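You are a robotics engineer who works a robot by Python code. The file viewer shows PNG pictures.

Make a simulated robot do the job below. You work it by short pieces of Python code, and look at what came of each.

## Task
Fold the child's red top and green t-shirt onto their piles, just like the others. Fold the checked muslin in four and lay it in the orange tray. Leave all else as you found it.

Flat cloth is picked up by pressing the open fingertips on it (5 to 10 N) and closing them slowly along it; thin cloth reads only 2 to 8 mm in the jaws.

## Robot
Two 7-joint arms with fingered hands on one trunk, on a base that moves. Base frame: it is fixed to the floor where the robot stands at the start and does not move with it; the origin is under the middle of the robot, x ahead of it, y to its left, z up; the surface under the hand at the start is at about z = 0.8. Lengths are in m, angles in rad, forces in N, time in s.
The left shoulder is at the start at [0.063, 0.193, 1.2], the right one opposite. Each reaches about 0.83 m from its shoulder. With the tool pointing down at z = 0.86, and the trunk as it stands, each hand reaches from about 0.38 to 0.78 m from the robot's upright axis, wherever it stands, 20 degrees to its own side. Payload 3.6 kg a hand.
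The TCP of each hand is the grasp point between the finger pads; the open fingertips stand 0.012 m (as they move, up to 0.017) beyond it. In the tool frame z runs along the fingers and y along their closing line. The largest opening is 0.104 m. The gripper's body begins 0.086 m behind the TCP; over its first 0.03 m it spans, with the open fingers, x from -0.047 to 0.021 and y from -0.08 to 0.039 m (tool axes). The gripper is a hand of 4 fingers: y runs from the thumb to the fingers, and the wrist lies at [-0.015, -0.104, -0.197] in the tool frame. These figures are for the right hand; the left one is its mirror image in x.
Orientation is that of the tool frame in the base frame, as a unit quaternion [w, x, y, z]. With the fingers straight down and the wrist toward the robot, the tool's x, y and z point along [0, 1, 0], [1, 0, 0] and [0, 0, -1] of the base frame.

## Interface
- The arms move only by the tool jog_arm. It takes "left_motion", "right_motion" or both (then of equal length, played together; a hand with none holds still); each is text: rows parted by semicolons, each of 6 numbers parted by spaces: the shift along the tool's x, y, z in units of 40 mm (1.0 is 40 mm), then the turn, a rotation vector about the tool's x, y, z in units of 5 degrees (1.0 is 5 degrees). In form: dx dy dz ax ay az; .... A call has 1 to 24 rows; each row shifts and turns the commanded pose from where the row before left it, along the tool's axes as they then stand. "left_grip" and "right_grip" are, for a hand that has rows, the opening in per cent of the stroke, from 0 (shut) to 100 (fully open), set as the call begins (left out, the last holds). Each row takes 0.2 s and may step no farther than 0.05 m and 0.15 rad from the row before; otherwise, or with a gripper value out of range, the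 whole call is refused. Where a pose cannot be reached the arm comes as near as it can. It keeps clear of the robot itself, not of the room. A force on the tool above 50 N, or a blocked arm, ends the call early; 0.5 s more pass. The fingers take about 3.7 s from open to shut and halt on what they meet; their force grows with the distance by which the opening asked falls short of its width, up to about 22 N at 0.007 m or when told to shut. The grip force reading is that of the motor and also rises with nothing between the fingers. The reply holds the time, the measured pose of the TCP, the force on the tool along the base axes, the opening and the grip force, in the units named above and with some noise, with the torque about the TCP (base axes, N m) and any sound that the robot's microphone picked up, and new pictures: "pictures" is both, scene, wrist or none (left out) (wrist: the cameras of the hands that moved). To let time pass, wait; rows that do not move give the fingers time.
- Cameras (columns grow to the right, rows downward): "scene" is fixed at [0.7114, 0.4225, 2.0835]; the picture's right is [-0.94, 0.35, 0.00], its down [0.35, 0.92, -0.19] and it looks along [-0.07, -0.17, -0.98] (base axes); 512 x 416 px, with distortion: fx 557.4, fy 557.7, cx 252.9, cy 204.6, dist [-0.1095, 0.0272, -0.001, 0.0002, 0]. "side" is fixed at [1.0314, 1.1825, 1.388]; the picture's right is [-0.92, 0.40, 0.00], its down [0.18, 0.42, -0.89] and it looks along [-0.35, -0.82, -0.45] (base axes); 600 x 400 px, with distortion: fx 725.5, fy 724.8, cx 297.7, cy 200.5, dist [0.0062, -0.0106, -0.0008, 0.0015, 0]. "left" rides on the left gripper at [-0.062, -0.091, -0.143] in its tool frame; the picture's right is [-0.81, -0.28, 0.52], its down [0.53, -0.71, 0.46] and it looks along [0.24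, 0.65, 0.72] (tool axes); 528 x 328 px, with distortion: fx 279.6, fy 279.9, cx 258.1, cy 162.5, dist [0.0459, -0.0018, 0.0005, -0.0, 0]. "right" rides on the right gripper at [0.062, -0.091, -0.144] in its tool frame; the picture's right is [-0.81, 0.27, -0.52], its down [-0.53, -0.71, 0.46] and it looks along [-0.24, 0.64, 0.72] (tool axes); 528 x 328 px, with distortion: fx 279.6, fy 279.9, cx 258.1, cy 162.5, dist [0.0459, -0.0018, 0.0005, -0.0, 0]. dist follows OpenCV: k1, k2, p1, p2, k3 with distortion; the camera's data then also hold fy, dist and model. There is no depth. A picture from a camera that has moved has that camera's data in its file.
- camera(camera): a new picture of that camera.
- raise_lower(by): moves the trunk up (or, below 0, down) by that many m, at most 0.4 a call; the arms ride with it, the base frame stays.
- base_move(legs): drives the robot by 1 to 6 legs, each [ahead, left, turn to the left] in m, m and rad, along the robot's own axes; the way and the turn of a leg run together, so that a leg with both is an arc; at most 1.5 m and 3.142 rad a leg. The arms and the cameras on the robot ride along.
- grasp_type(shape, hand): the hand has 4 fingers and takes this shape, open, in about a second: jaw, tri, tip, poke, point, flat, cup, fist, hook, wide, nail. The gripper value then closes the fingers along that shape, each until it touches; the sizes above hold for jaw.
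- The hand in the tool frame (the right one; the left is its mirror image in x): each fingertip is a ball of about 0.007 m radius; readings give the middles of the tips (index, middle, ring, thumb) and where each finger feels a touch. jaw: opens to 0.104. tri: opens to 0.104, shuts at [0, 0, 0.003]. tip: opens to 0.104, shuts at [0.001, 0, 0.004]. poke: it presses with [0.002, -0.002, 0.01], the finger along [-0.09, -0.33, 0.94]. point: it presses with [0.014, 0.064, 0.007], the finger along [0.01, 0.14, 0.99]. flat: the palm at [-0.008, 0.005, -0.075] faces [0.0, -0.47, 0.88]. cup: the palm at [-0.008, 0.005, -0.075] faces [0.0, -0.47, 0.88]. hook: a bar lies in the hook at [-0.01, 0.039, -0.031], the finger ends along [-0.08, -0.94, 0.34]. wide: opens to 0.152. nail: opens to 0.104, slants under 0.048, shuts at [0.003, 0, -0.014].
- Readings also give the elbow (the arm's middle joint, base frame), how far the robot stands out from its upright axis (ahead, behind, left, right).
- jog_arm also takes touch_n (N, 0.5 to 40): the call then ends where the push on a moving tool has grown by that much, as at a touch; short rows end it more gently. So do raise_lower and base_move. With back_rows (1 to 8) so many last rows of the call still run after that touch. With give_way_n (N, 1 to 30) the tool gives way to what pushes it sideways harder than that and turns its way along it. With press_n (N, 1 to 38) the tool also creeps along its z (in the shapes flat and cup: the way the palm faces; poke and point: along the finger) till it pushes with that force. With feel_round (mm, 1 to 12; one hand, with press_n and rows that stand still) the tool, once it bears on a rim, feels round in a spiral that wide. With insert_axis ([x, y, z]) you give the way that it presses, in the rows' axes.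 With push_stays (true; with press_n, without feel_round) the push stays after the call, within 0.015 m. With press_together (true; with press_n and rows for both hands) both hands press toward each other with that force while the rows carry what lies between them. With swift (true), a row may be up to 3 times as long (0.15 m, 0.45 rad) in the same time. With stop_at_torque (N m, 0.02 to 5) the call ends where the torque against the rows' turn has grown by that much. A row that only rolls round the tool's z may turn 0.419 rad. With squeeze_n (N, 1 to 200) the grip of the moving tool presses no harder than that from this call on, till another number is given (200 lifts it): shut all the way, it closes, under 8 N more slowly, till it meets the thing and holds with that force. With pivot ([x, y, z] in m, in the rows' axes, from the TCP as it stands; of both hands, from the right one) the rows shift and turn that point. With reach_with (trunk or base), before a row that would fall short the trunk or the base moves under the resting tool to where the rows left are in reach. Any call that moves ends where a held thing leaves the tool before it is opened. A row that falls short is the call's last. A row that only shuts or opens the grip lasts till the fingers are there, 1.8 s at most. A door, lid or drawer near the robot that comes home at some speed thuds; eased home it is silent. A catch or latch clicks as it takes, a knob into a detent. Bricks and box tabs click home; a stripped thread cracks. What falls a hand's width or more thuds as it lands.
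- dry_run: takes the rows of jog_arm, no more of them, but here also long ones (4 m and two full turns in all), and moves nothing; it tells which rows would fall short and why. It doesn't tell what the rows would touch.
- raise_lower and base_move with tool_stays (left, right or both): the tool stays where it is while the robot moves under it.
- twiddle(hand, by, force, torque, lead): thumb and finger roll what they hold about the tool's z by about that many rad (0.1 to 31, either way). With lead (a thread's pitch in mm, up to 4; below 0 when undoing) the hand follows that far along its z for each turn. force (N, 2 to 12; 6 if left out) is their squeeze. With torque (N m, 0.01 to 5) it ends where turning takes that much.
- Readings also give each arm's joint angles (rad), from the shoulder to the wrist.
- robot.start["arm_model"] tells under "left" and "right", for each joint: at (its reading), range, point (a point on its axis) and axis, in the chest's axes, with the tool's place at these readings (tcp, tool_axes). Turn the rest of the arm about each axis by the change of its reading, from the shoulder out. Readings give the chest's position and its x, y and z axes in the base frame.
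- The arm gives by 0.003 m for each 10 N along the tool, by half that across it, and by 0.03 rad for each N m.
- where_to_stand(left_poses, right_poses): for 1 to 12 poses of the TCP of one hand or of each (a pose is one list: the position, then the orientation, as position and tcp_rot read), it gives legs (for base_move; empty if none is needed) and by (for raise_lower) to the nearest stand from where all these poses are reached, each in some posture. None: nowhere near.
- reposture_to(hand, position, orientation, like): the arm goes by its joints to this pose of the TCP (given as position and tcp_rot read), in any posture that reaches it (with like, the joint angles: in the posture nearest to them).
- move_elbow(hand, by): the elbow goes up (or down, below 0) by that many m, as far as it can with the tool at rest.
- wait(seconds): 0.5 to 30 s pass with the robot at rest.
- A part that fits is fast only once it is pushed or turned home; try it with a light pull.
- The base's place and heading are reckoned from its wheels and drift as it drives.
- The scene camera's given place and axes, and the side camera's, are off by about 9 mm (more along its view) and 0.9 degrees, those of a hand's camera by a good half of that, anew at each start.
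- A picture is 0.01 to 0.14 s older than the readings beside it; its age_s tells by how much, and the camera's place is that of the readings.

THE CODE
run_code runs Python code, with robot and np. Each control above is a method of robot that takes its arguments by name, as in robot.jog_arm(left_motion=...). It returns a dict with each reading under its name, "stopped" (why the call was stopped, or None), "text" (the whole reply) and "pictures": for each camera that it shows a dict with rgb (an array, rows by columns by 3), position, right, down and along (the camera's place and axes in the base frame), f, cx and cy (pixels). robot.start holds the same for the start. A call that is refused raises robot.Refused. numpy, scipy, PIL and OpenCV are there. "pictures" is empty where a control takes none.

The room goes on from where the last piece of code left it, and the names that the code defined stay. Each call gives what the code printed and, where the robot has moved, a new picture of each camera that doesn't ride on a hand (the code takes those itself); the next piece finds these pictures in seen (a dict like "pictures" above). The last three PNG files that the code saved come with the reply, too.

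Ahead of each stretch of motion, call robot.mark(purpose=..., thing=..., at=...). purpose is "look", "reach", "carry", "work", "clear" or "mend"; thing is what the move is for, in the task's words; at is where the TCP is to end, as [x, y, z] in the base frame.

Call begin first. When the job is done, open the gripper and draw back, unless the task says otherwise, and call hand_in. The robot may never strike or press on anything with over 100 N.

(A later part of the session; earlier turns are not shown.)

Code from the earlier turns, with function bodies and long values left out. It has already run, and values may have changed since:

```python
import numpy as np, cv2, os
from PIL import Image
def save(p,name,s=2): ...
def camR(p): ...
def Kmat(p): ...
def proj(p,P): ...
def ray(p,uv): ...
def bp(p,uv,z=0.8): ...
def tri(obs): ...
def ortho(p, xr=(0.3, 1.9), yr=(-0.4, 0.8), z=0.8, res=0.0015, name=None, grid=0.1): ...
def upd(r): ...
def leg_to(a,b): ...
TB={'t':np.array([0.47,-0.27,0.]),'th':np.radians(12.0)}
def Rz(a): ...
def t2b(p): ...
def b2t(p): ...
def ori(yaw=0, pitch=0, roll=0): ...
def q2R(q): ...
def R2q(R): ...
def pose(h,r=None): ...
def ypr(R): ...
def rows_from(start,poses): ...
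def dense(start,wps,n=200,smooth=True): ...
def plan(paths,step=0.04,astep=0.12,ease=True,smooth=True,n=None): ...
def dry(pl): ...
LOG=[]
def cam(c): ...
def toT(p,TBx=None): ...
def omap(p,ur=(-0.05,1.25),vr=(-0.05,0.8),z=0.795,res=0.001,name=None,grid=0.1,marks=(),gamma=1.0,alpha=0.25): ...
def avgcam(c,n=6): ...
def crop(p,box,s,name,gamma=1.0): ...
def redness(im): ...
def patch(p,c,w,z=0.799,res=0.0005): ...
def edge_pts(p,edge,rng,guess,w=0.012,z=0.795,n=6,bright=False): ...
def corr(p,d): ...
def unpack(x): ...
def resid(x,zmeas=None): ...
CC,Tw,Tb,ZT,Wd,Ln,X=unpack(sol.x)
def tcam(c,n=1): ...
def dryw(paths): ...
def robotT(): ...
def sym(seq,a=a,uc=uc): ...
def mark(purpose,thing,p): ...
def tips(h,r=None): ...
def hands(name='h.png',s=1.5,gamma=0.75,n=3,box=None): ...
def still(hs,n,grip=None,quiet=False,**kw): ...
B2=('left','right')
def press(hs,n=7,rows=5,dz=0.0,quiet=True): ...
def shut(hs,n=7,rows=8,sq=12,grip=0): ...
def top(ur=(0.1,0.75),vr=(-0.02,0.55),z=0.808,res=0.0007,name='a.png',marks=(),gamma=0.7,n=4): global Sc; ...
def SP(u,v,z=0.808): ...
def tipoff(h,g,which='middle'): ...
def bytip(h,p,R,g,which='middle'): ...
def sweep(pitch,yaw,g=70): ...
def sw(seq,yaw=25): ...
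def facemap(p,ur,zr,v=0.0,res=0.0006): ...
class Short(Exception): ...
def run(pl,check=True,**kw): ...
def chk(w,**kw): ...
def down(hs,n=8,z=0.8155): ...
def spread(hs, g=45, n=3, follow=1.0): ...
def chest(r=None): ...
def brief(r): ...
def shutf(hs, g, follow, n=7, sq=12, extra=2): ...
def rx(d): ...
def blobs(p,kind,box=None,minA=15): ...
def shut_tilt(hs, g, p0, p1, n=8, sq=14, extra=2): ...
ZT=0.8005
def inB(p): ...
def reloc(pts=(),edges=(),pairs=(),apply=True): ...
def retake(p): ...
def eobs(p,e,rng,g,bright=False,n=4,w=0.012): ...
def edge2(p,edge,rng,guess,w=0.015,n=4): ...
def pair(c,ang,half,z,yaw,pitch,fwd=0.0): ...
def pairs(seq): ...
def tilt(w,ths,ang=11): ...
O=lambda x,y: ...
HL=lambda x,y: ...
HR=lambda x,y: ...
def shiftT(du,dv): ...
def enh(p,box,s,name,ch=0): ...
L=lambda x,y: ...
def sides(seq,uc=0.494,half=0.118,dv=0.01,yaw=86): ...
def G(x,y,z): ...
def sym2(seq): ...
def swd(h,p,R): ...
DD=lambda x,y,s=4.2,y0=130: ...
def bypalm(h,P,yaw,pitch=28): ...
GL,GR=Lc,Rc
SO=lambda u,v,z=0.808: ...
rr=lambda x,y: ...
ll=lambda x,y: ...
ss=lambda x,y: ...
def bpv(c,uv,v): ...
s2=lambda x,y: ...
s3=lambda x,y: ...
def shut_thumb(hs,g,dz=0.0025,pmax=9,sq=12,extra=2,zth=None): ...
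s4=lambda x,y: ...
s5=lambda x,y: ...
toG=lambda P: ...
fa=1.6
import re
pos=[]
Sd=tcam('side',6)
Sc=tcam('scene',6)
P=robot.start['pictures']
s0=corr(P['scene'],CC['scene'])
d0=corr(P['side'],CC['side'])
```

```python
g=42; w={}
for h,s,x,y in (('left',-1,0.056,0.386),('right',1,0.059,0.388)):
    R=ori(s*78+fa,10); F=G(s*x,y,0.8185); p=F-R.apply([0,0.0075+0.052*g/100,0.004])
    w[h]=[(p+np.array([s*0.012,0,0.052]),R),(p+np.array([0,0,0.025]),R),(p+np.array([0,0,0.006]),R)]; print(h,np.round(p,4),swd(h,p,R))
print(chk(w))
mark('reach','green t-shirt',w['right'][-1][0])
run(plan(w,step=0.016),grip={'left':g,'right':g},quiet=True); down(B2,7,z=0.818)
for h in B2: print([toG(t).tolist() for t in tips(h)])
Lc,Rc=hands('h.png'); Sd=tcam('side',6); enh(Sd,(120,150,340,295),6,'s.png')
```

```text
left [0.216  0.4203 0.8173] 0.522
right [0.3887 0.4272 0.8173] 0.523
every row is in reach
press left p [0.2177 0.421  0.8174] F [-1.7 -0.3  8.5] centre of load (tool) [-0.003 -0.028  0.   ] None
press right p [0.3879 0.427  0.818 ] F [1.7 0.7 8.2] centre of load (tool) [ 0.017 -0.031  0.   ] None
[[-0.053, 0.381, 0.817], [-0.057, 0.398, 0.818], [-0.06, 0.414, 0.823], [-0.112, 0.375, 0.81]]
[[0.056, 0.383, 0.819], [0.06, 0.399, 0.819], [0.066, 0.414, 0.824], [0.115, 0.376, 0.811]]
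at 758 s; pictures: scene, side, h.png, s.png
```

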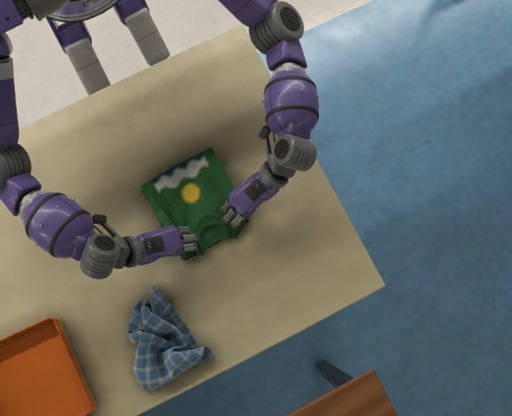

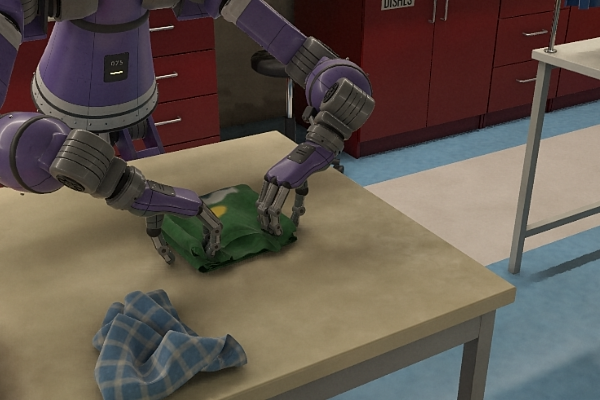

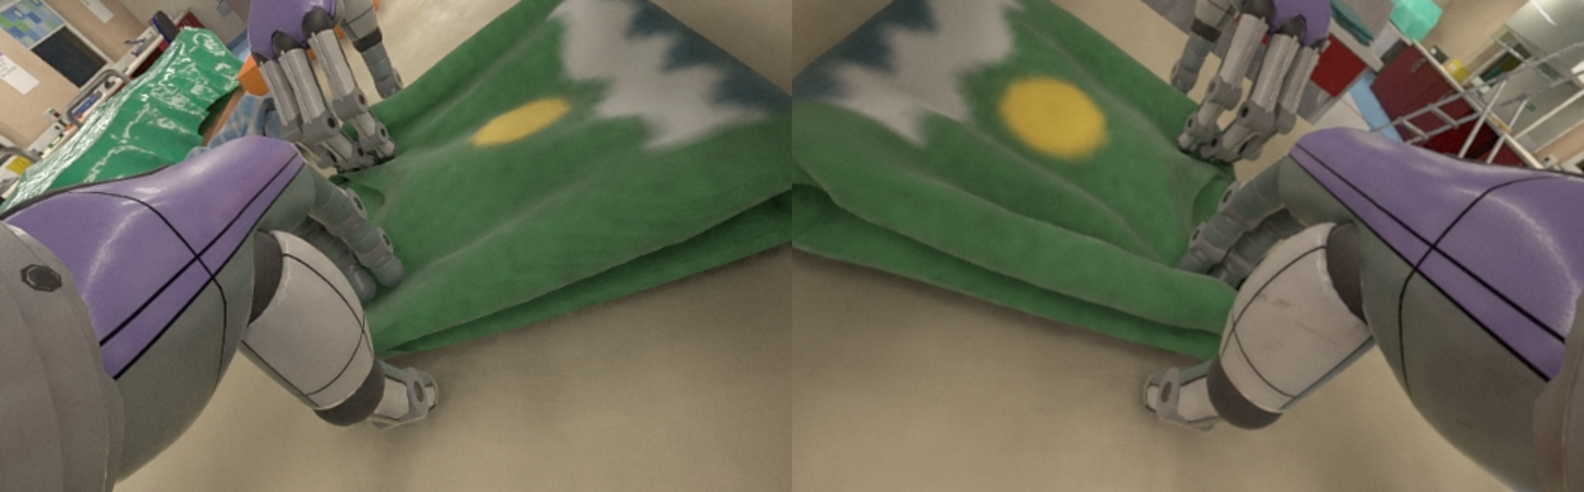

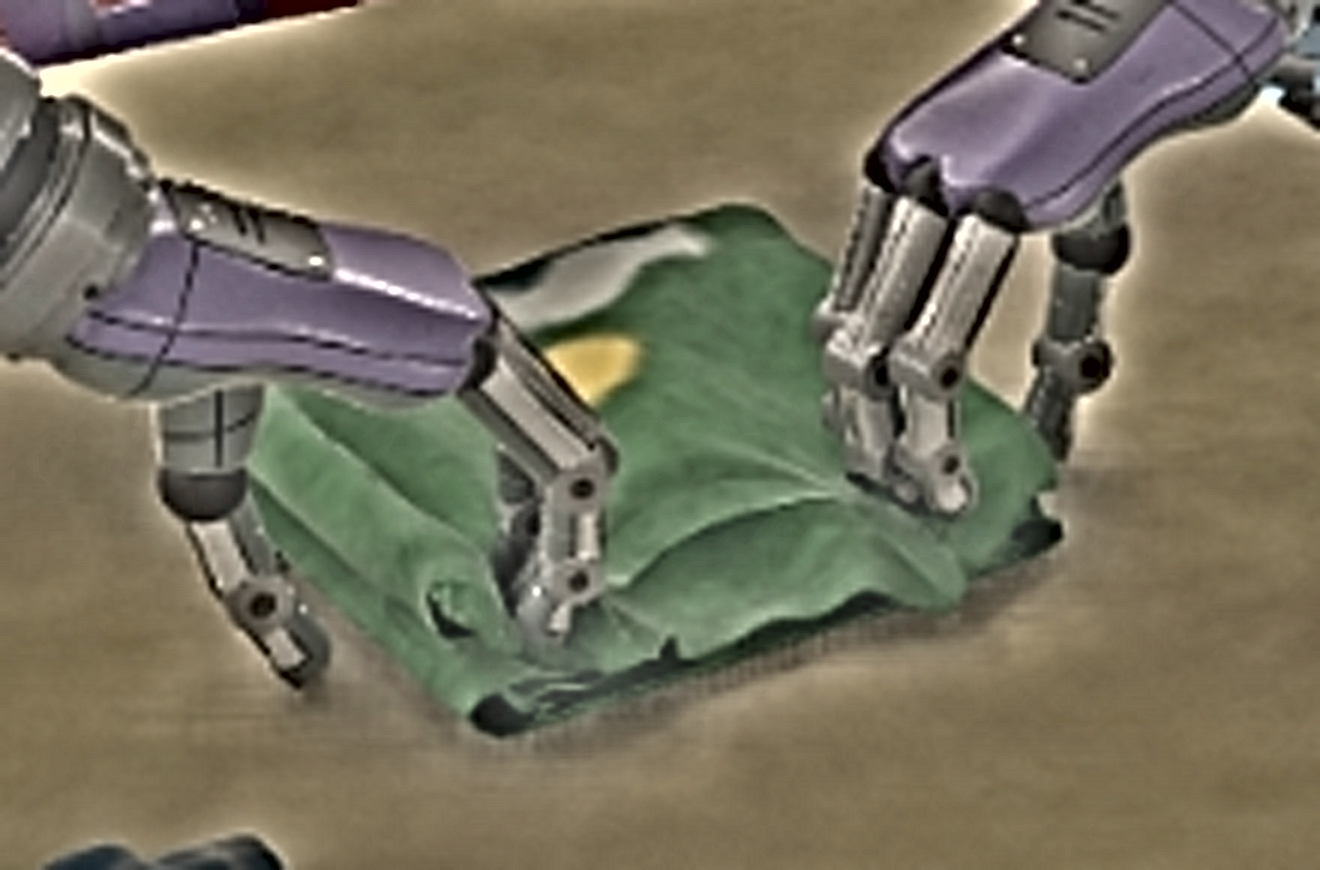

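```python
mark('carry','green t-shirt',(1.14,0.63,0.86))
shut_tilt(B2,42,10,18,n=8,sq=14)
P0={h:pose(h) for h in B2}; print([toG(P0[h][0]) for h in B2])
w={h:[(P0[h][0]+np.array([s*0.001,0,0.02]),P0[h][1]),(P0[h][0]+np.array([s*0.003,-0.008,0.055]),rx(8)*P0[h][1])] for h,s in (('left',-1),('right',1))}
run(plan(w,step=0.018))
Lc,Rc=hands('h.png'); Sd=tcam('side',6); enh(Sd,(120,130,340,295),6,'s.png')
```

```text
left end [0.2384 0.426  0.818 ] [-76.5  18.    0.2]
right end [0.367  0.431  0.8185] [79.2 17.7  0.1]
shut left p [0.2396 0.4263 0.8171] [-76.5  18.3   0.1] open 0.0 grip 13.8 F [-0.9, -1.0, 6.2] tips [[0.2449, 0.4236, 0.8152], [0.2429, 0.4375, 0.8151], [0.2336, 0.4542, 0.817], [0.2282, 0.4249, 0.8102]] None 
shut right p [0.3668 0.4308 0.8185] [79.8 17.9 -0.1] open 0.0 grip 13.6 F [1.2, 0.0, 6.9] tips [[0.3613, 0.4258, 0.815], [0.362, 0.4439, 0.8151], [0.3701, 0.4587, 0.8179], [0.3793, 0.4304, 0.8105]] None 
[array([-0.061,  0.385,  0.817]), array([0.066, 0.386, 0.818])]
t=762.4 stopped=None
  left: p=[0.2358 0.4183 0.8687] ypr=[-79.2  19.8   8.4] F=[-0.4  0.1 -0.2] open=0.0 grip=14.0
  right: p=[0.369  0.4228 0.8699] ypr=[82.3 19.6 -7.9] F=[ 0.1  0.9 -0.3] open=0.0 grip=13.9 
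  left joints allow a turn about the tool's z of: [2.269, -2.793] | right joints allow a turn about the tool's z of: [2.967, -2.269]
  elbows [-0.036  0.112  0.964] [0.659 0.133 0.972] trunk [-0.37, 0.166]
at 763 s; pictures: scene, side, h.png, s.png
```

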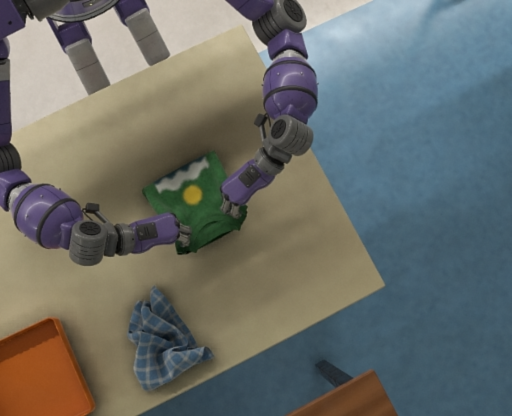

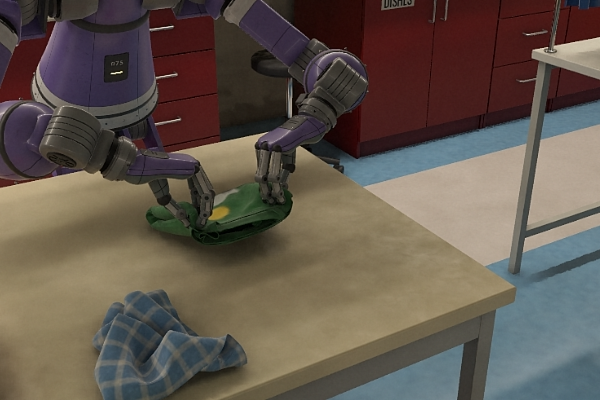

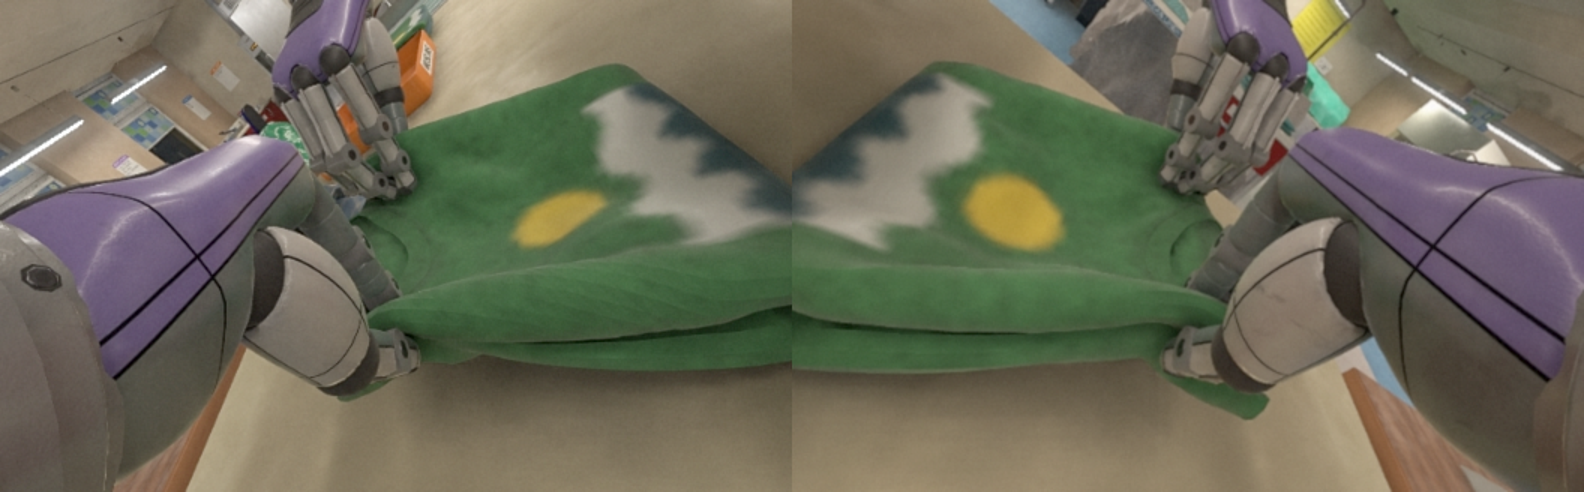

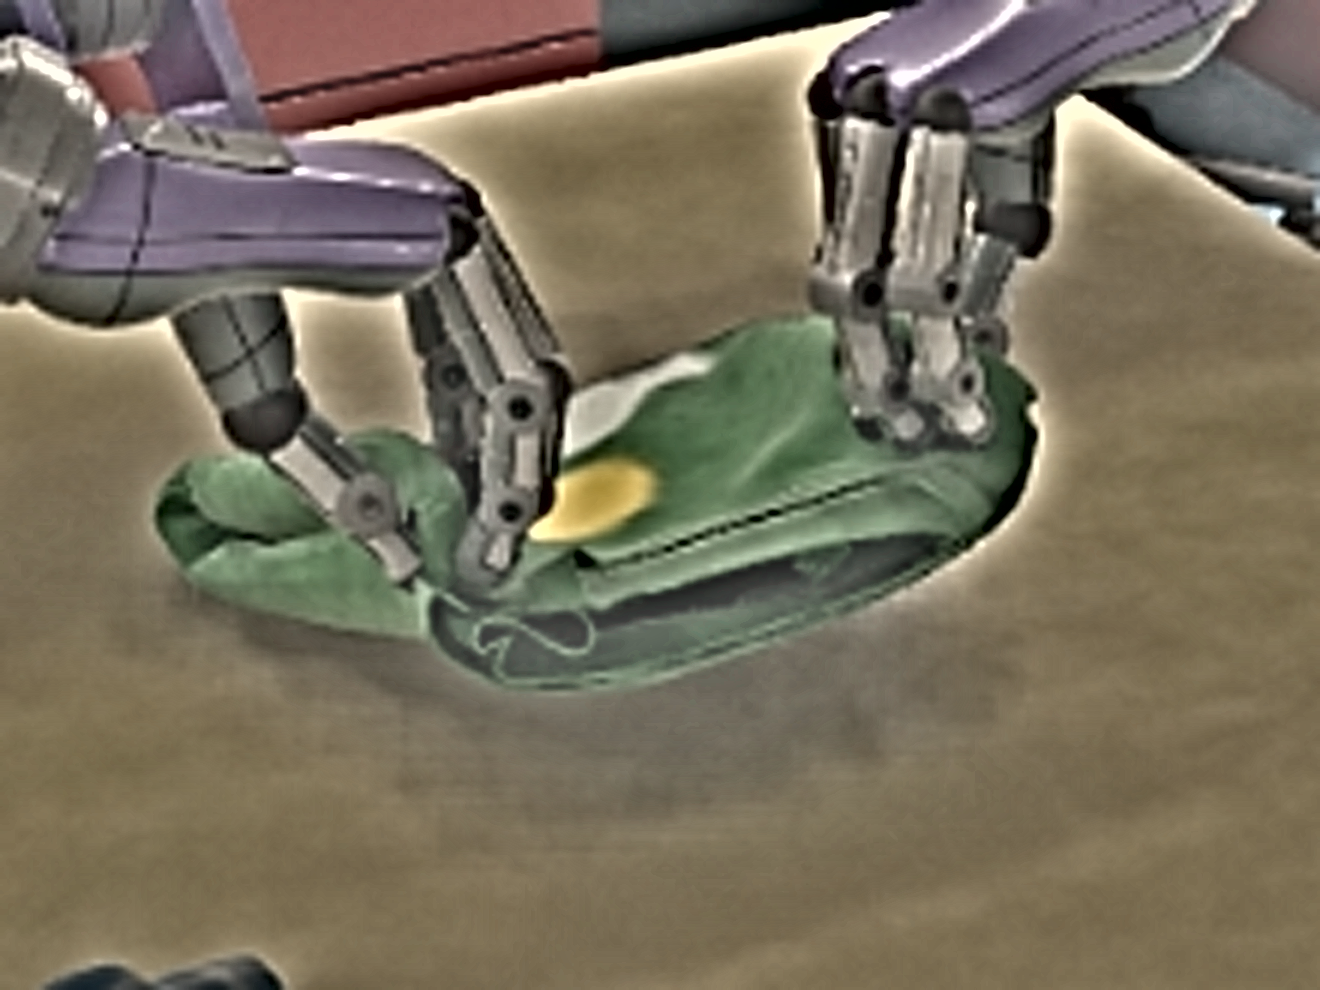

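```python
w={h:[(P0[h][0]+np.array([s*0.004,-0.035,0.115]),rx(13)*P0[h][1]),(P0[h][0]+np.array([s*0.004,-0.065,0.175]),rx(15)*P0[h][1]),(P0[h][0]+np.array([s*0.004,-0.075,0.225]),rx(15)*P0[h][1])] for h,s in (('left',-1),('right',1))}
print(chk(w))
run(plan(w,step=0.025))
Lc,Rc=hands('h.png'); Sd=tcam('side',6); enh(Sd,(100,20,340,220),5,'s.png'); top(ur=(0.1,0.52),vr=(0.15,0.55),z=0.95,res=0.0005,name='a.png');
```

```text
every row is in reach
t=764.9 stopped=None
  left: p=[0.2356 0.3513 1.0423] ypr=[-81.9  21.   15.5] F=[-0.1 -0.2 -0.2] open=0.0 grip=14.3
  right: p=[0.3706 0.3549 1.0433] ypr=[ 84.7  19.9 -15.7] F=[ 0.1  0.6 -0.6] open=0.0 grip=14.5 
  left joints allow a turn about the tool's z of: [2.793, -2.967] | right joints allow a turn about the tool's z of: [2.967, -2.793]
  elbows [-0.083  0.111  1.022] [0.706 0.132 1.033] trunk [-0.37, 0.166]
at 766 s; pictures: scene, side, h.png, s.png, a.png
```

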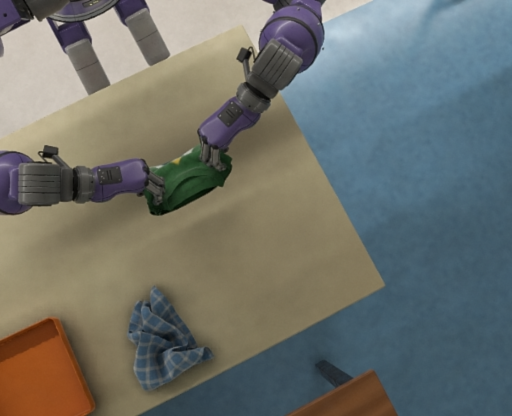

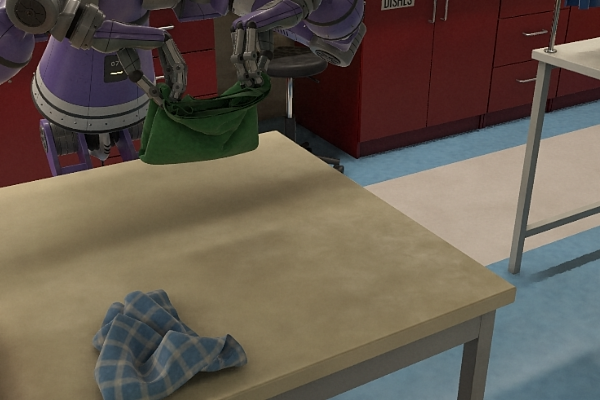

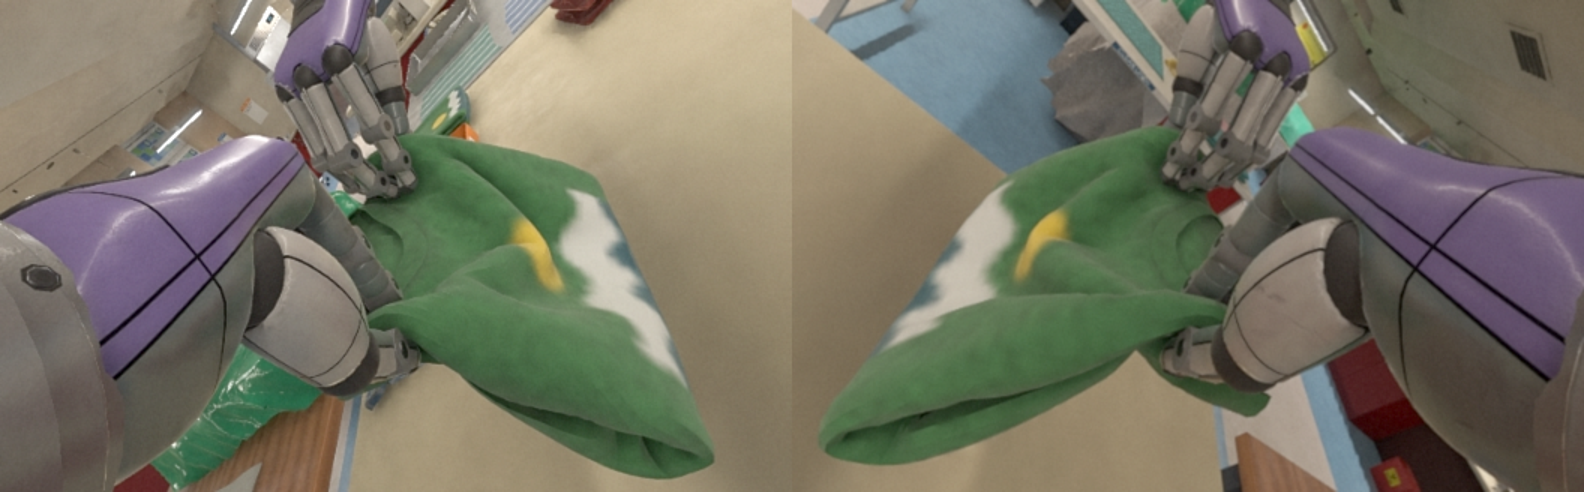

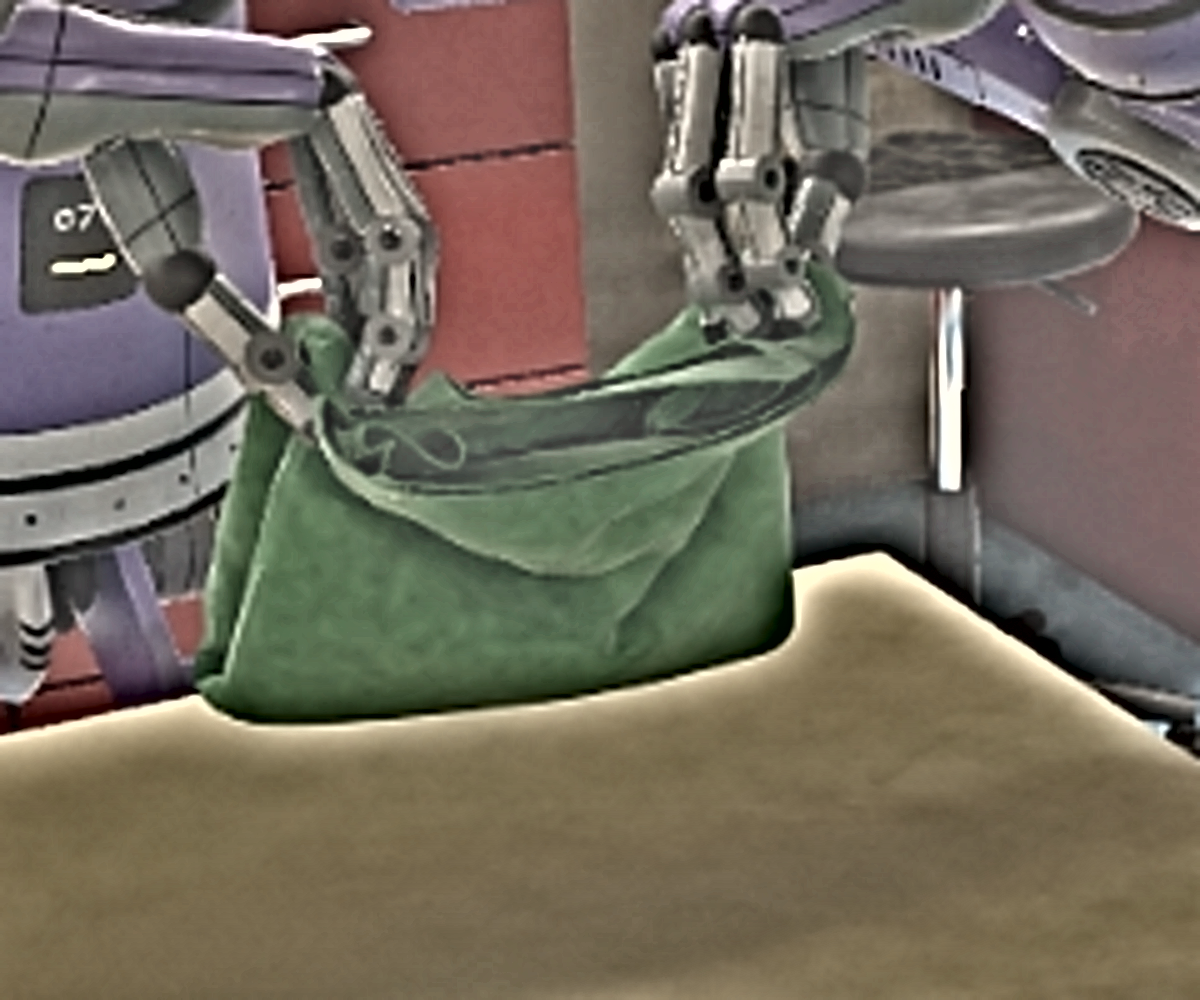

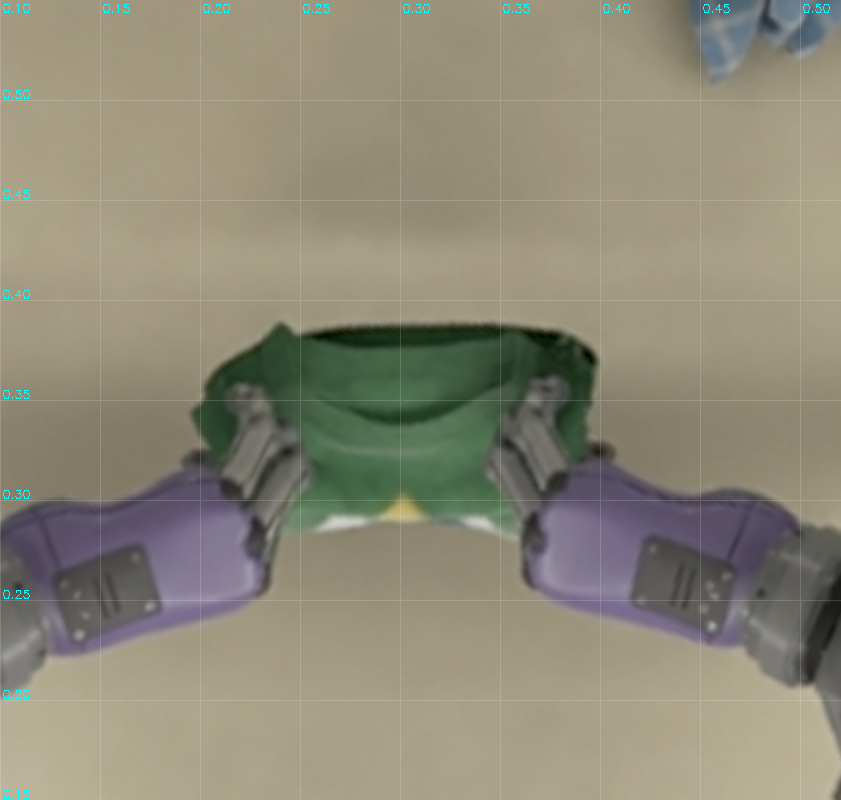

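```python
s6=lambda x,y:(Sd,np.array([x/5+100,y/5+20]))
mid=(pose('left')[0]+pose('right')[0])/2
for nm,o in dict(L=[HL(708,462),HR(1010,178),s6(790,635)],R=[HR(826,445),HL(598,180),s6(205,690)],sun=[HL(540,252),HR(1043,240)]).items():
    X,e=tri(o); print(nm,np.round(X-mid,4),np.round(e,4))
(x,y),hd=robotT(); print(x,y,hd)
d=np.array([0.945-x,-0.165-y]); a=np.radians(hd); f=np.array([-np.sin(a),np.cos(a)]); l=np.array([-f[1],f[0]])
r=upd(robot.base_move(legs=[[float(d@f),float(d@l),0.0]])); brief(r); print(robotT())
Lc,Rc=hands('h.png',n=5)
```

```text
L [-0.1035 -0.0553 -0.1255] [0.0082 0.0096 0.0113]
R [ 0.0991 -0.0718 -0.12  ] [0.0032 0.0032 0.0014]
sun [-0.0019 -0.0426 -0.0648] [0.0013 0.0013]
0.31299248593456125 -0.16670855576687688 1.8892367908156444
t=774.3 stopped=None
  left: p=[0.8738 0.3508 1.042 ] ypr=[-81.9  21.   15.5] F=[-0.3 -0.  -0.2] open=0.0 grip=13.7
  right: p=[1.0088 0.3547 1.0432] ypr=[ 85.   19.7 -16.3] F=[ 0.3  0.5 -0.5] open=0.0 grip=14.1
  elbows [0.554 0.111 1.022] [1.344 0.132 1.033] trunk [-0.37, 0.167]
(array([ 0.9532, -0.1705]), np.float64(2.003828349841811))
at 775 s; pictures: scene, side, h.png
```

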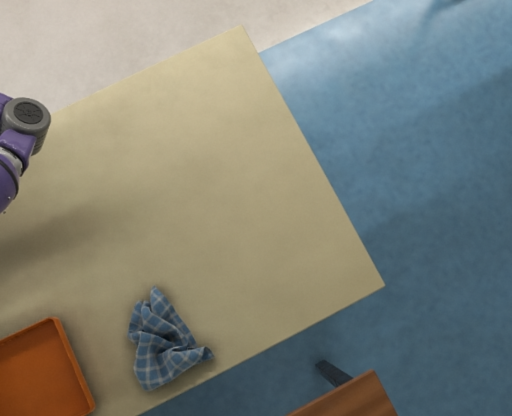

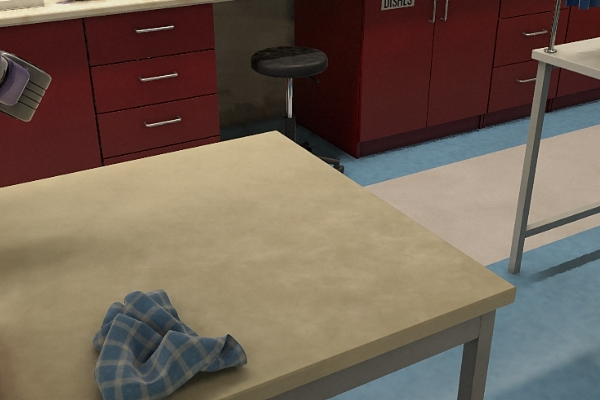

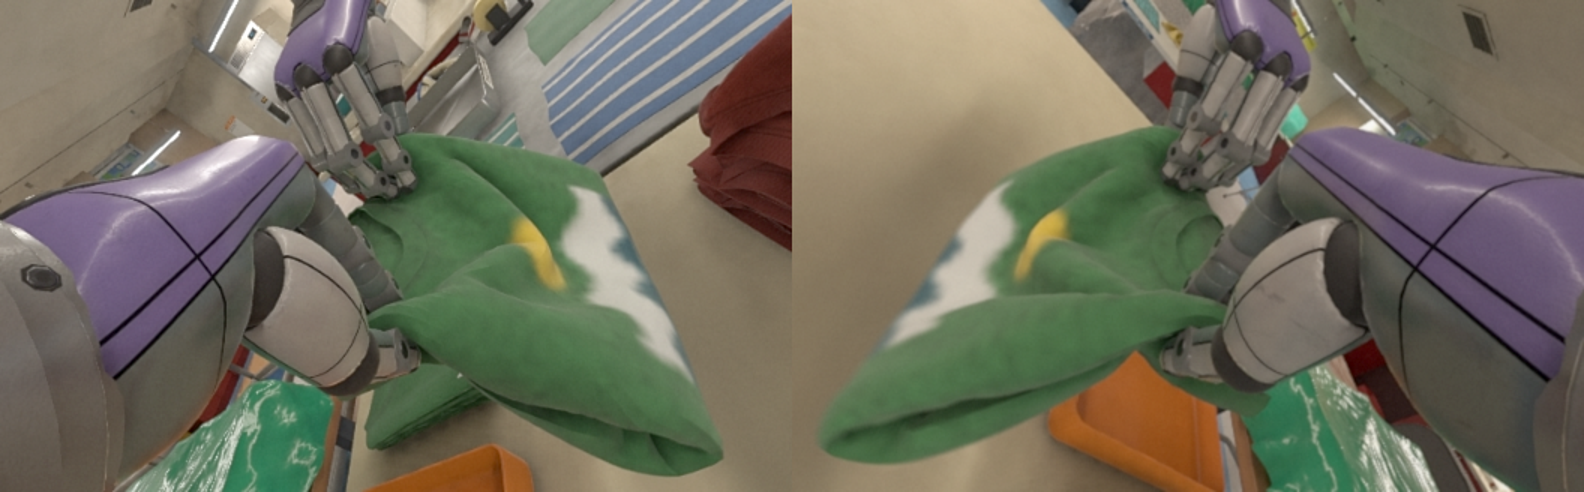

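```python
PILE=np.array([(0.996,0.457),(1.168,0.469),(1.157,0.659),(0.980,0.647)])
def overlay(cams,polys,name,s=1.5,gamma=0.75):
    ims=[]
    for c in cams:
        im=cv2.resize((255*(c['rgb']/255.)**gamma).astype(np.uint8),None,fx=s,fy=s,interpolation=cv2.INTER_CUBIC)
        for P,col in polys:
            P=np.array(P,float); Q=np.concatenate([np.linspace(P[i],P[(i+1)%len(P)],40) for i in range(len(P))])
            for q in proj(c,Q):
                if np.isfinite(q).all() and abs(q).max()<2000: cv2.circle(im,(int((q[0]+0.5)*s),int((q[1]+0.5)*s)),1,col,-1)
        ims.append(im)
    Image.fromarray(np.concatenate(ims,1)).save(name)
TAB=[(0,0,ZT),(Ln,0,ZT),(Ln,Wd,ZT),(0,Wd,ZT)]
polys=lambda:[(TAB,(0,255,255)),([(*p,0.827) for p in PILE],(255,255,0)),([(*p,0.801) for p in PILE],(255,0,255))]
overlay([Lc,Rc],polys(),'o.png')
overlay([GL,GR],polys(),'g.png')
top(ur=(0.6,0.95),vr=(0.38,0.76),z=0.85,res=0.0005,name='a.png');
```

```text
at 776 s; pictures: o.png, g.png, a.png
```

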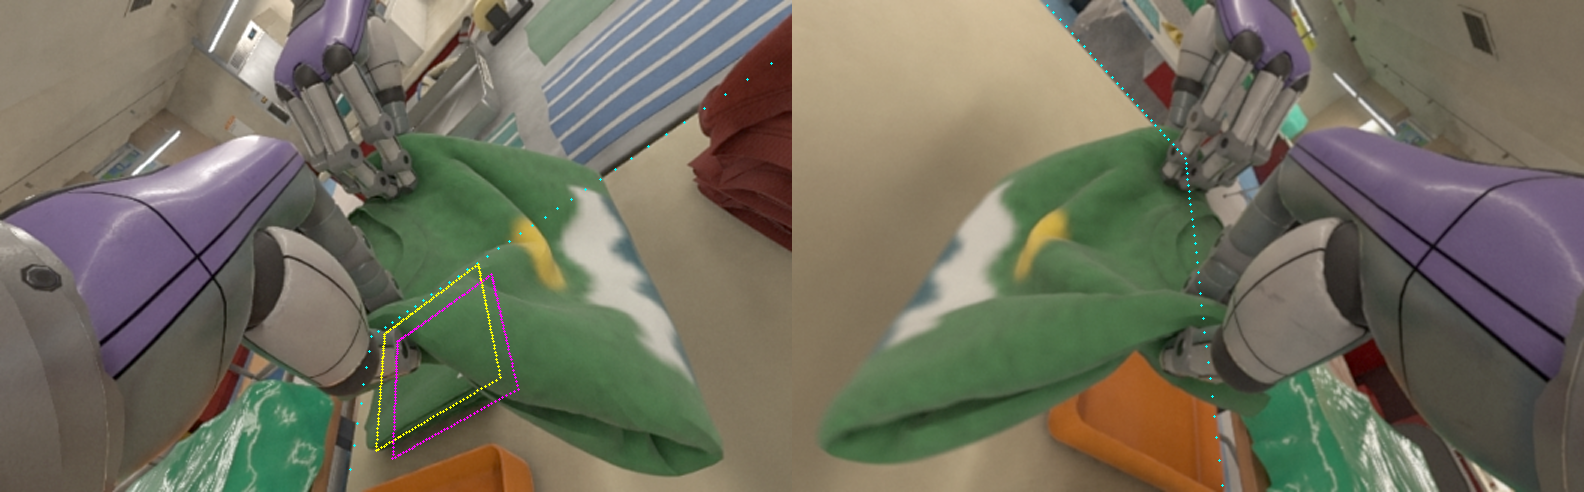

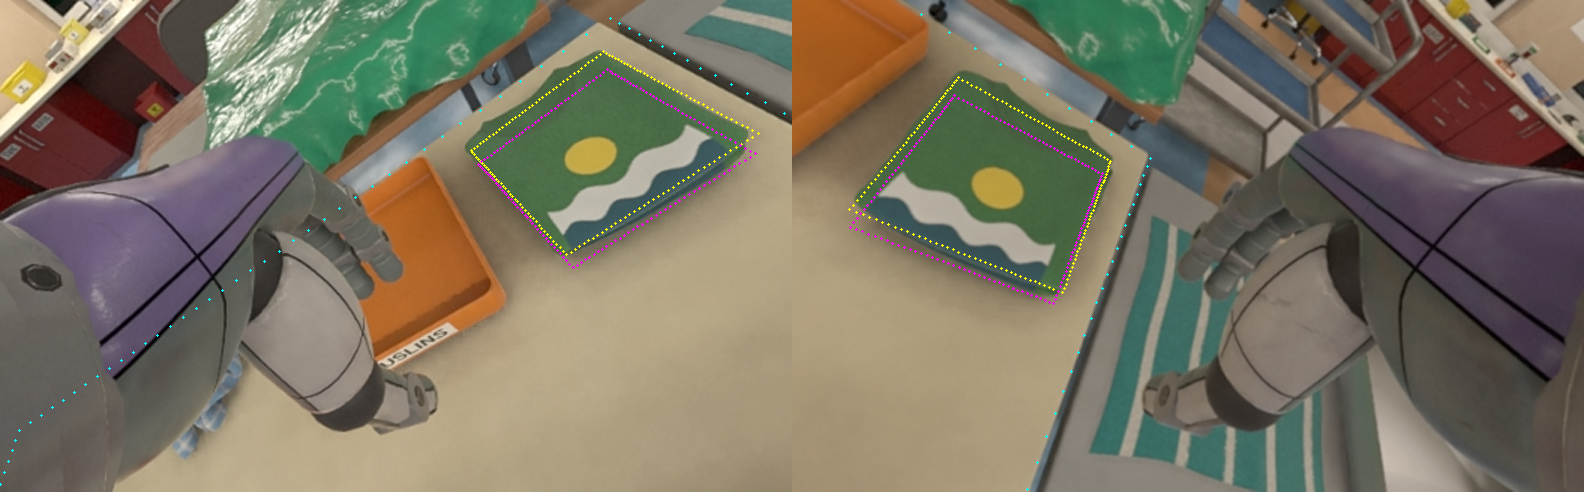

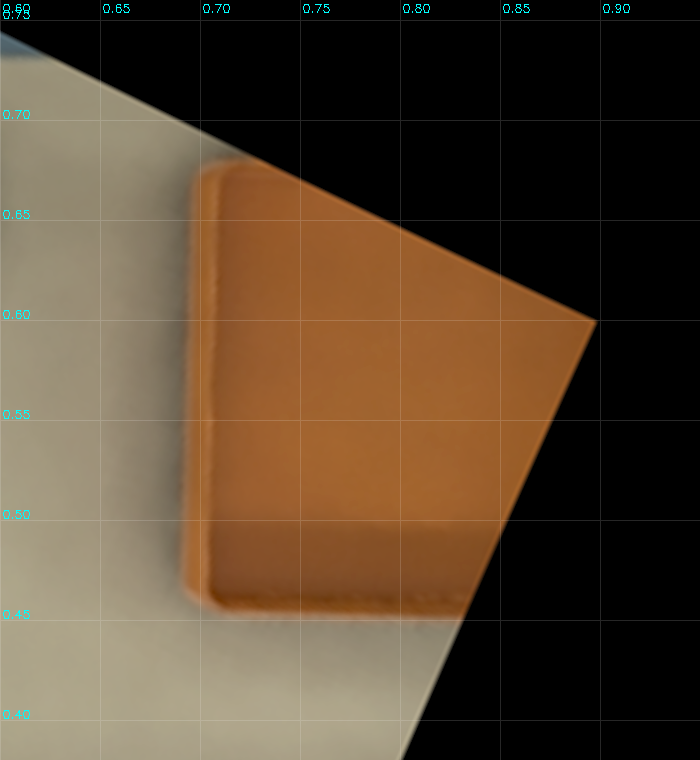

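```python
E=edge2(Lc,'K',(0.99,1.06),Wd,w=0.025,n=3)+edge2(Rc,'K',(0.80,0.83),Wd,w=0.025,n=2)+edge2(Lc,'R',(0.25,0.30),Ln,w=0.02,n=3)+edge2(Rc,'L',(0.25,0.55),0,w=0.04,n=3)
crop(Lc,(220,230,380,328),8,'l.png',0.7); crop(Rc,(150,220,330,328),7,'r.png',0.7)
print(np.round(bp(*HL(369,445),0.825),3),np.round(bp(GL,np.array([466,150])/1.5,0.825),3))
print('tray NL', np.round(bp(*HR(1048,425),0.85),3))
```

```text
K [0.7394, 0.7404, 0.7409]
K [0.7544, 0.7414]
R [1.2078, 1.2078, 1.2078]
L [0.016, 0.0165, 0.015]
[0.992 0.664 0.825] [0.976 0.654 0.825]
tray NL [0.955 0.426 0.85 ]
at 776 s; pictures: l.png, r.png
```

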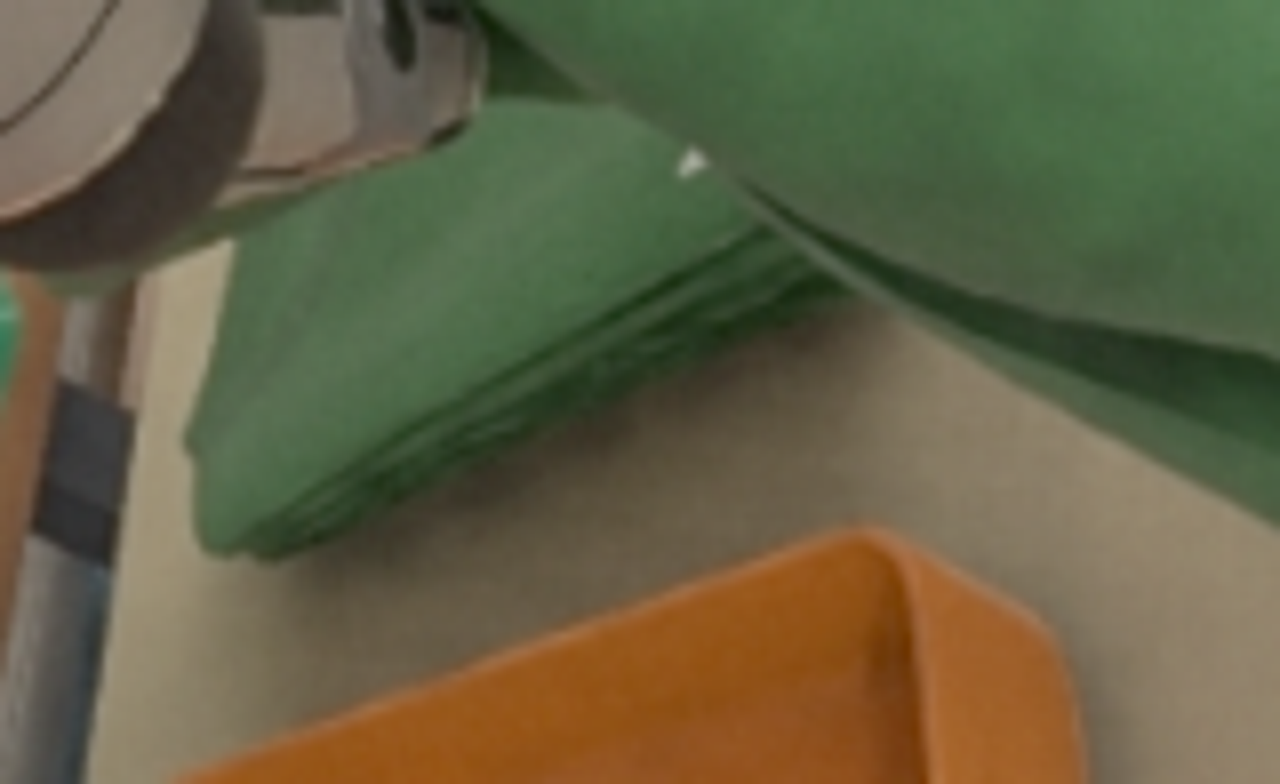

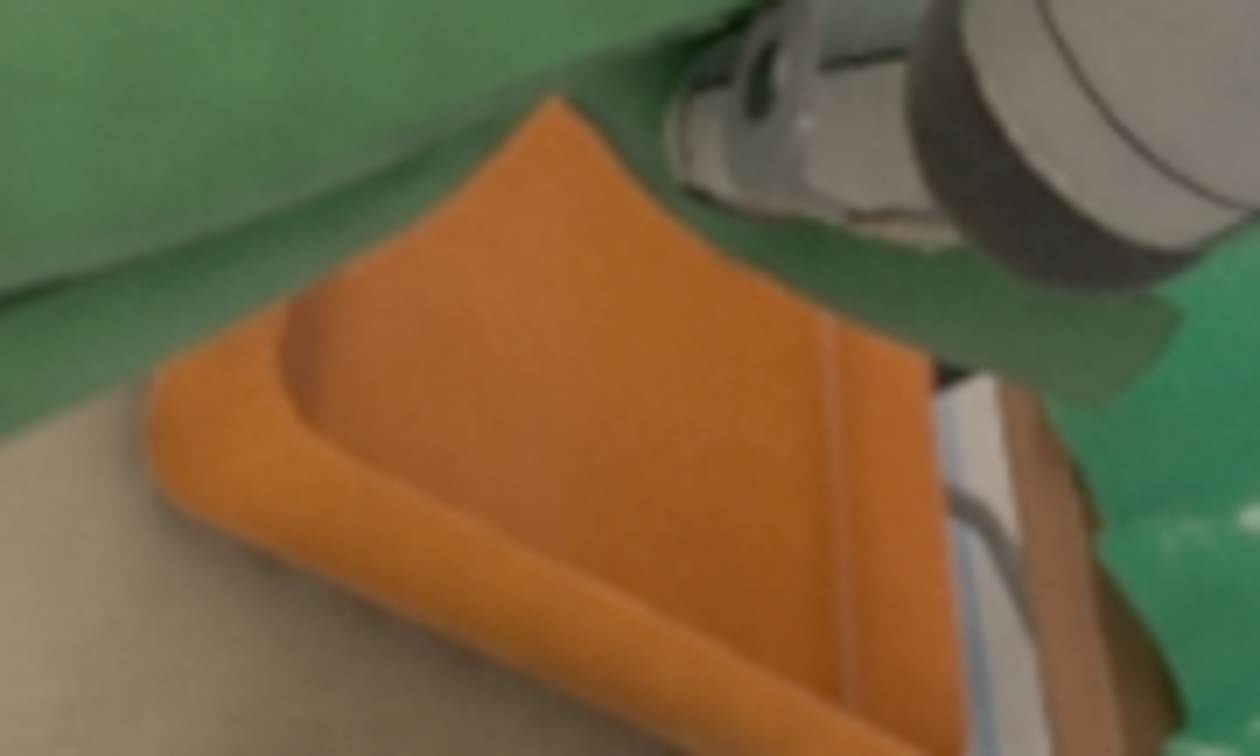

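```python
X,e=tri([(GL,np.array([548,213])/1.5),(GR,np.array([903,172])/1.5-[528,0])]); print('wave tip L',np.round(X,4),np.round(e,4))
X2,e=tri([(GL,np.array([686,126])/1.5),(GR,np.array([1055,244])/1.5-[528,0])]); print('wave tip R',np.round(X2,4),np.round(e,4))
X3,e=tri([(GL,np.array([591,156])/1.5),(GR,np.array([998,188])/1.5-[528,0])]); print('sun',np.round(X3,4),np.round(e,4))
print('now',np.round(bp(Lc,np.array([686/8+220,170/8+230]),X[2]),4))
for q in [(200,545),(190,440),(500,400),(760,235)]: print(np.round(bp(Lc,np.array([q[0]/8+220,q[1]/8+230]),X[2]),4))
for q in [(468,148),(478,125),(555,245),(600,50),(748,132)]: print('GL',np.round(bp(GL,np.array(q)/1.5,X[2]),4))
for q in [(853,203),(960,72),(1112,155),(1062,287)]: print('GR',np.round(bp(GR,np.array(q)/1.5-[528,0],X[2]),4))
```

```text
wave tip L [1.0055 0.5062 0.8295] [0.0012 0.0012]
wave tip R [1.143  0.5131 0.8259] [0.0009 0.0009]
sun [1.0718 0.544  0.8225] [0.0009 0.0009]
now [1.0167 0.5082 0.8295]
[0.9862 0.6606 0.8295]
[1.0134 0.6703 0.8295]
[0.9867 0.5616 0.8295]
[0.9952 0.4901 0.8295]
GL [0.9791 0.6499 0.8295]
GL [1.0046 0.6749 0.8295]
GL [0.9929 0.4695 0.8295]
GL [1.1548 0.6607 0.8295]
GL [1.1634 0.4726 0.8295]
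GR [0.9957 0.4617 0.8295]
GR [0.9791 0.6528 0.8295]
GR [1.1561 0.6664 0.8295]
GR [1.1656 0.4723 0.8295]
at 776 s; pictures: none, as the robot has not moved
```

```python
r=upd(robot.base_move(legs=[[0.085,0,0]])); brief(r); print(robotT(),chest())
RP={h:Rz(np.radians(-2.0))*P0[h][1] for h in B2}   # pinch attitude with the shirt square to the table
PE=np.array([1.088,0.469]); PA=3.1
def lay(seq,half=0.0675):
    a=np.radians(PA); e=np.array([np.cos(a),np.sin(a)]); n=np.array([-e[1],e[0]])
    return {h:[((*(PE+d*n+s*half*e),0.826+z),Rz(a)*rx(t)*RP[h]) for d,z,t in seq] for h,s in (('left',-1),('right',1))}
for t in (15,20,25,30):
    w=lay([(0.16,0.03,t)]); print(t,[swd(h,*w[h][0]) for h in B2],chk(w))
w=lay([(0.0,0.215,15),(0.06,0.165,15)]); print(chk(w))
run(plan(w,step=0.025))
Lc,Rc=hands('h.png',n=5)
PILE=np.array([(1.003,0.468),(1.173,0.475),(1.164,0.666),(0.988,0.654)]); overlay([Lc,Rc],polys(),'o.png')
```

```text
t=779.5 stopped=stopped in leg 1: the robot was blocked (the scanner: something stands in the base's way); the commanded pose is now the measured one
  left: p=[0.8718 0.396  1.0419] ypr=[-81.9  21.   15.5] F=[-0.2  0.  -0.2] open=0.0 grip=14.4
  right: p=[1.0067 0.3997 1.0431] ypr=[ 85.   19.7 -16.3] F=[-0.   0.8 -0.5] open=0.0 grip=13.7 
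  stops so far: 1 | stopped in leg 1: the robot was blocked (the scanner: something stands in the base's way); the commanded pose is now the measured one
  elbows [0.553 0.156 1.022] [1.342 0.177 1.033] trunk [-0.37, 0.167]
(array([ 0.9559, -0.1248]), np.float64(1.8319410113025754)) (array([ 0.9494, -0.0643,  1.1464]), np.float64(30.437621639954315), {'left': array([ 0.7563, -0.0533,  1.1363]), 'right': array([ 1.1413, -0.0408,  1.1363])})
15 [0.635, 0.659] left hand would fall short: row 9, 10 (row 9: the arm is stretched; short by 0.019 m and 0.0 rad; the last pose is in reach with the trunk moved by -0.15 m; with reach_wi | right hand would fall short: row 8, 9, 10 (row 8: the arm is stretched; short by 0.007 m and 0.0 rad; the last pose is in reach with the trunk moved by -0.25 m; with reac
20 [0.625, 0.649] left hand would fall short: row 9, 10 (row 9: the arm is stretched; short by 0.008 m and 0.0 rad; the last pose is in reach with the trunk moved by -0.1 m; with reach_wit | right hand would fall short: row 9, 10 (row 9: the arm is stretched; short by 0.034 m and 0.0 rad; the last pose is in reach with the trunk moved by -0.2 m; with reach_wi
25 [0.615, 0.639] left hand would fall short: row 10 (row 10: the arm is stretched; short by 0.015 m and 0.0 rad; the last pose is in reach with the trunk moved by -0.05 m; with reach_with | right hand would fall short: row 9, 10 (row 9: the arm is stretched; short by 0.024 m and 0.017 rad; the last pose is in reach with the trunk moved by -0.15 m; with reach
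30 [0.606, 0.631] left hand would fall short: row 10 (row 10: the arm is stretched; short by 0.003 m and 0.0 rad; the last pose is in reach with the trunk moved by -0.15 m; with reach_with | right hand would fall short: row 9, 10 (row 9: the arm is stretched; short by 0.014 m and 0.017 rad; the last pose is in reach with the trunk moved by -0.1 m; with reach_
every row is in reach
t=782.6 stopped=None
  left: p=[1.0177 0.5247 0.9906] ypr=[-80.8  20.6  15.9] F=[-0.4 -0.2 -0.1] open=0.0 grip=14.3
  right: p=[1.1519 0.5321 0.9907] ypr=[ 86.   20.2 -15.8] F=[-0.1  0.4 -0.4] open=0.0 grip=14.3 
  left joints allow a turn about the tool's z of: [0.698, -2.967] | right joints allow a turn about the tool's z of: [4.189, -0.524] | stops so far: 1
  elbows [0.704 0.237 1.032] [1.313 0.206 1.049] trunk [-0.37, 0.167]
at 783 s; pictures: scene, side, h.png, o.png
```

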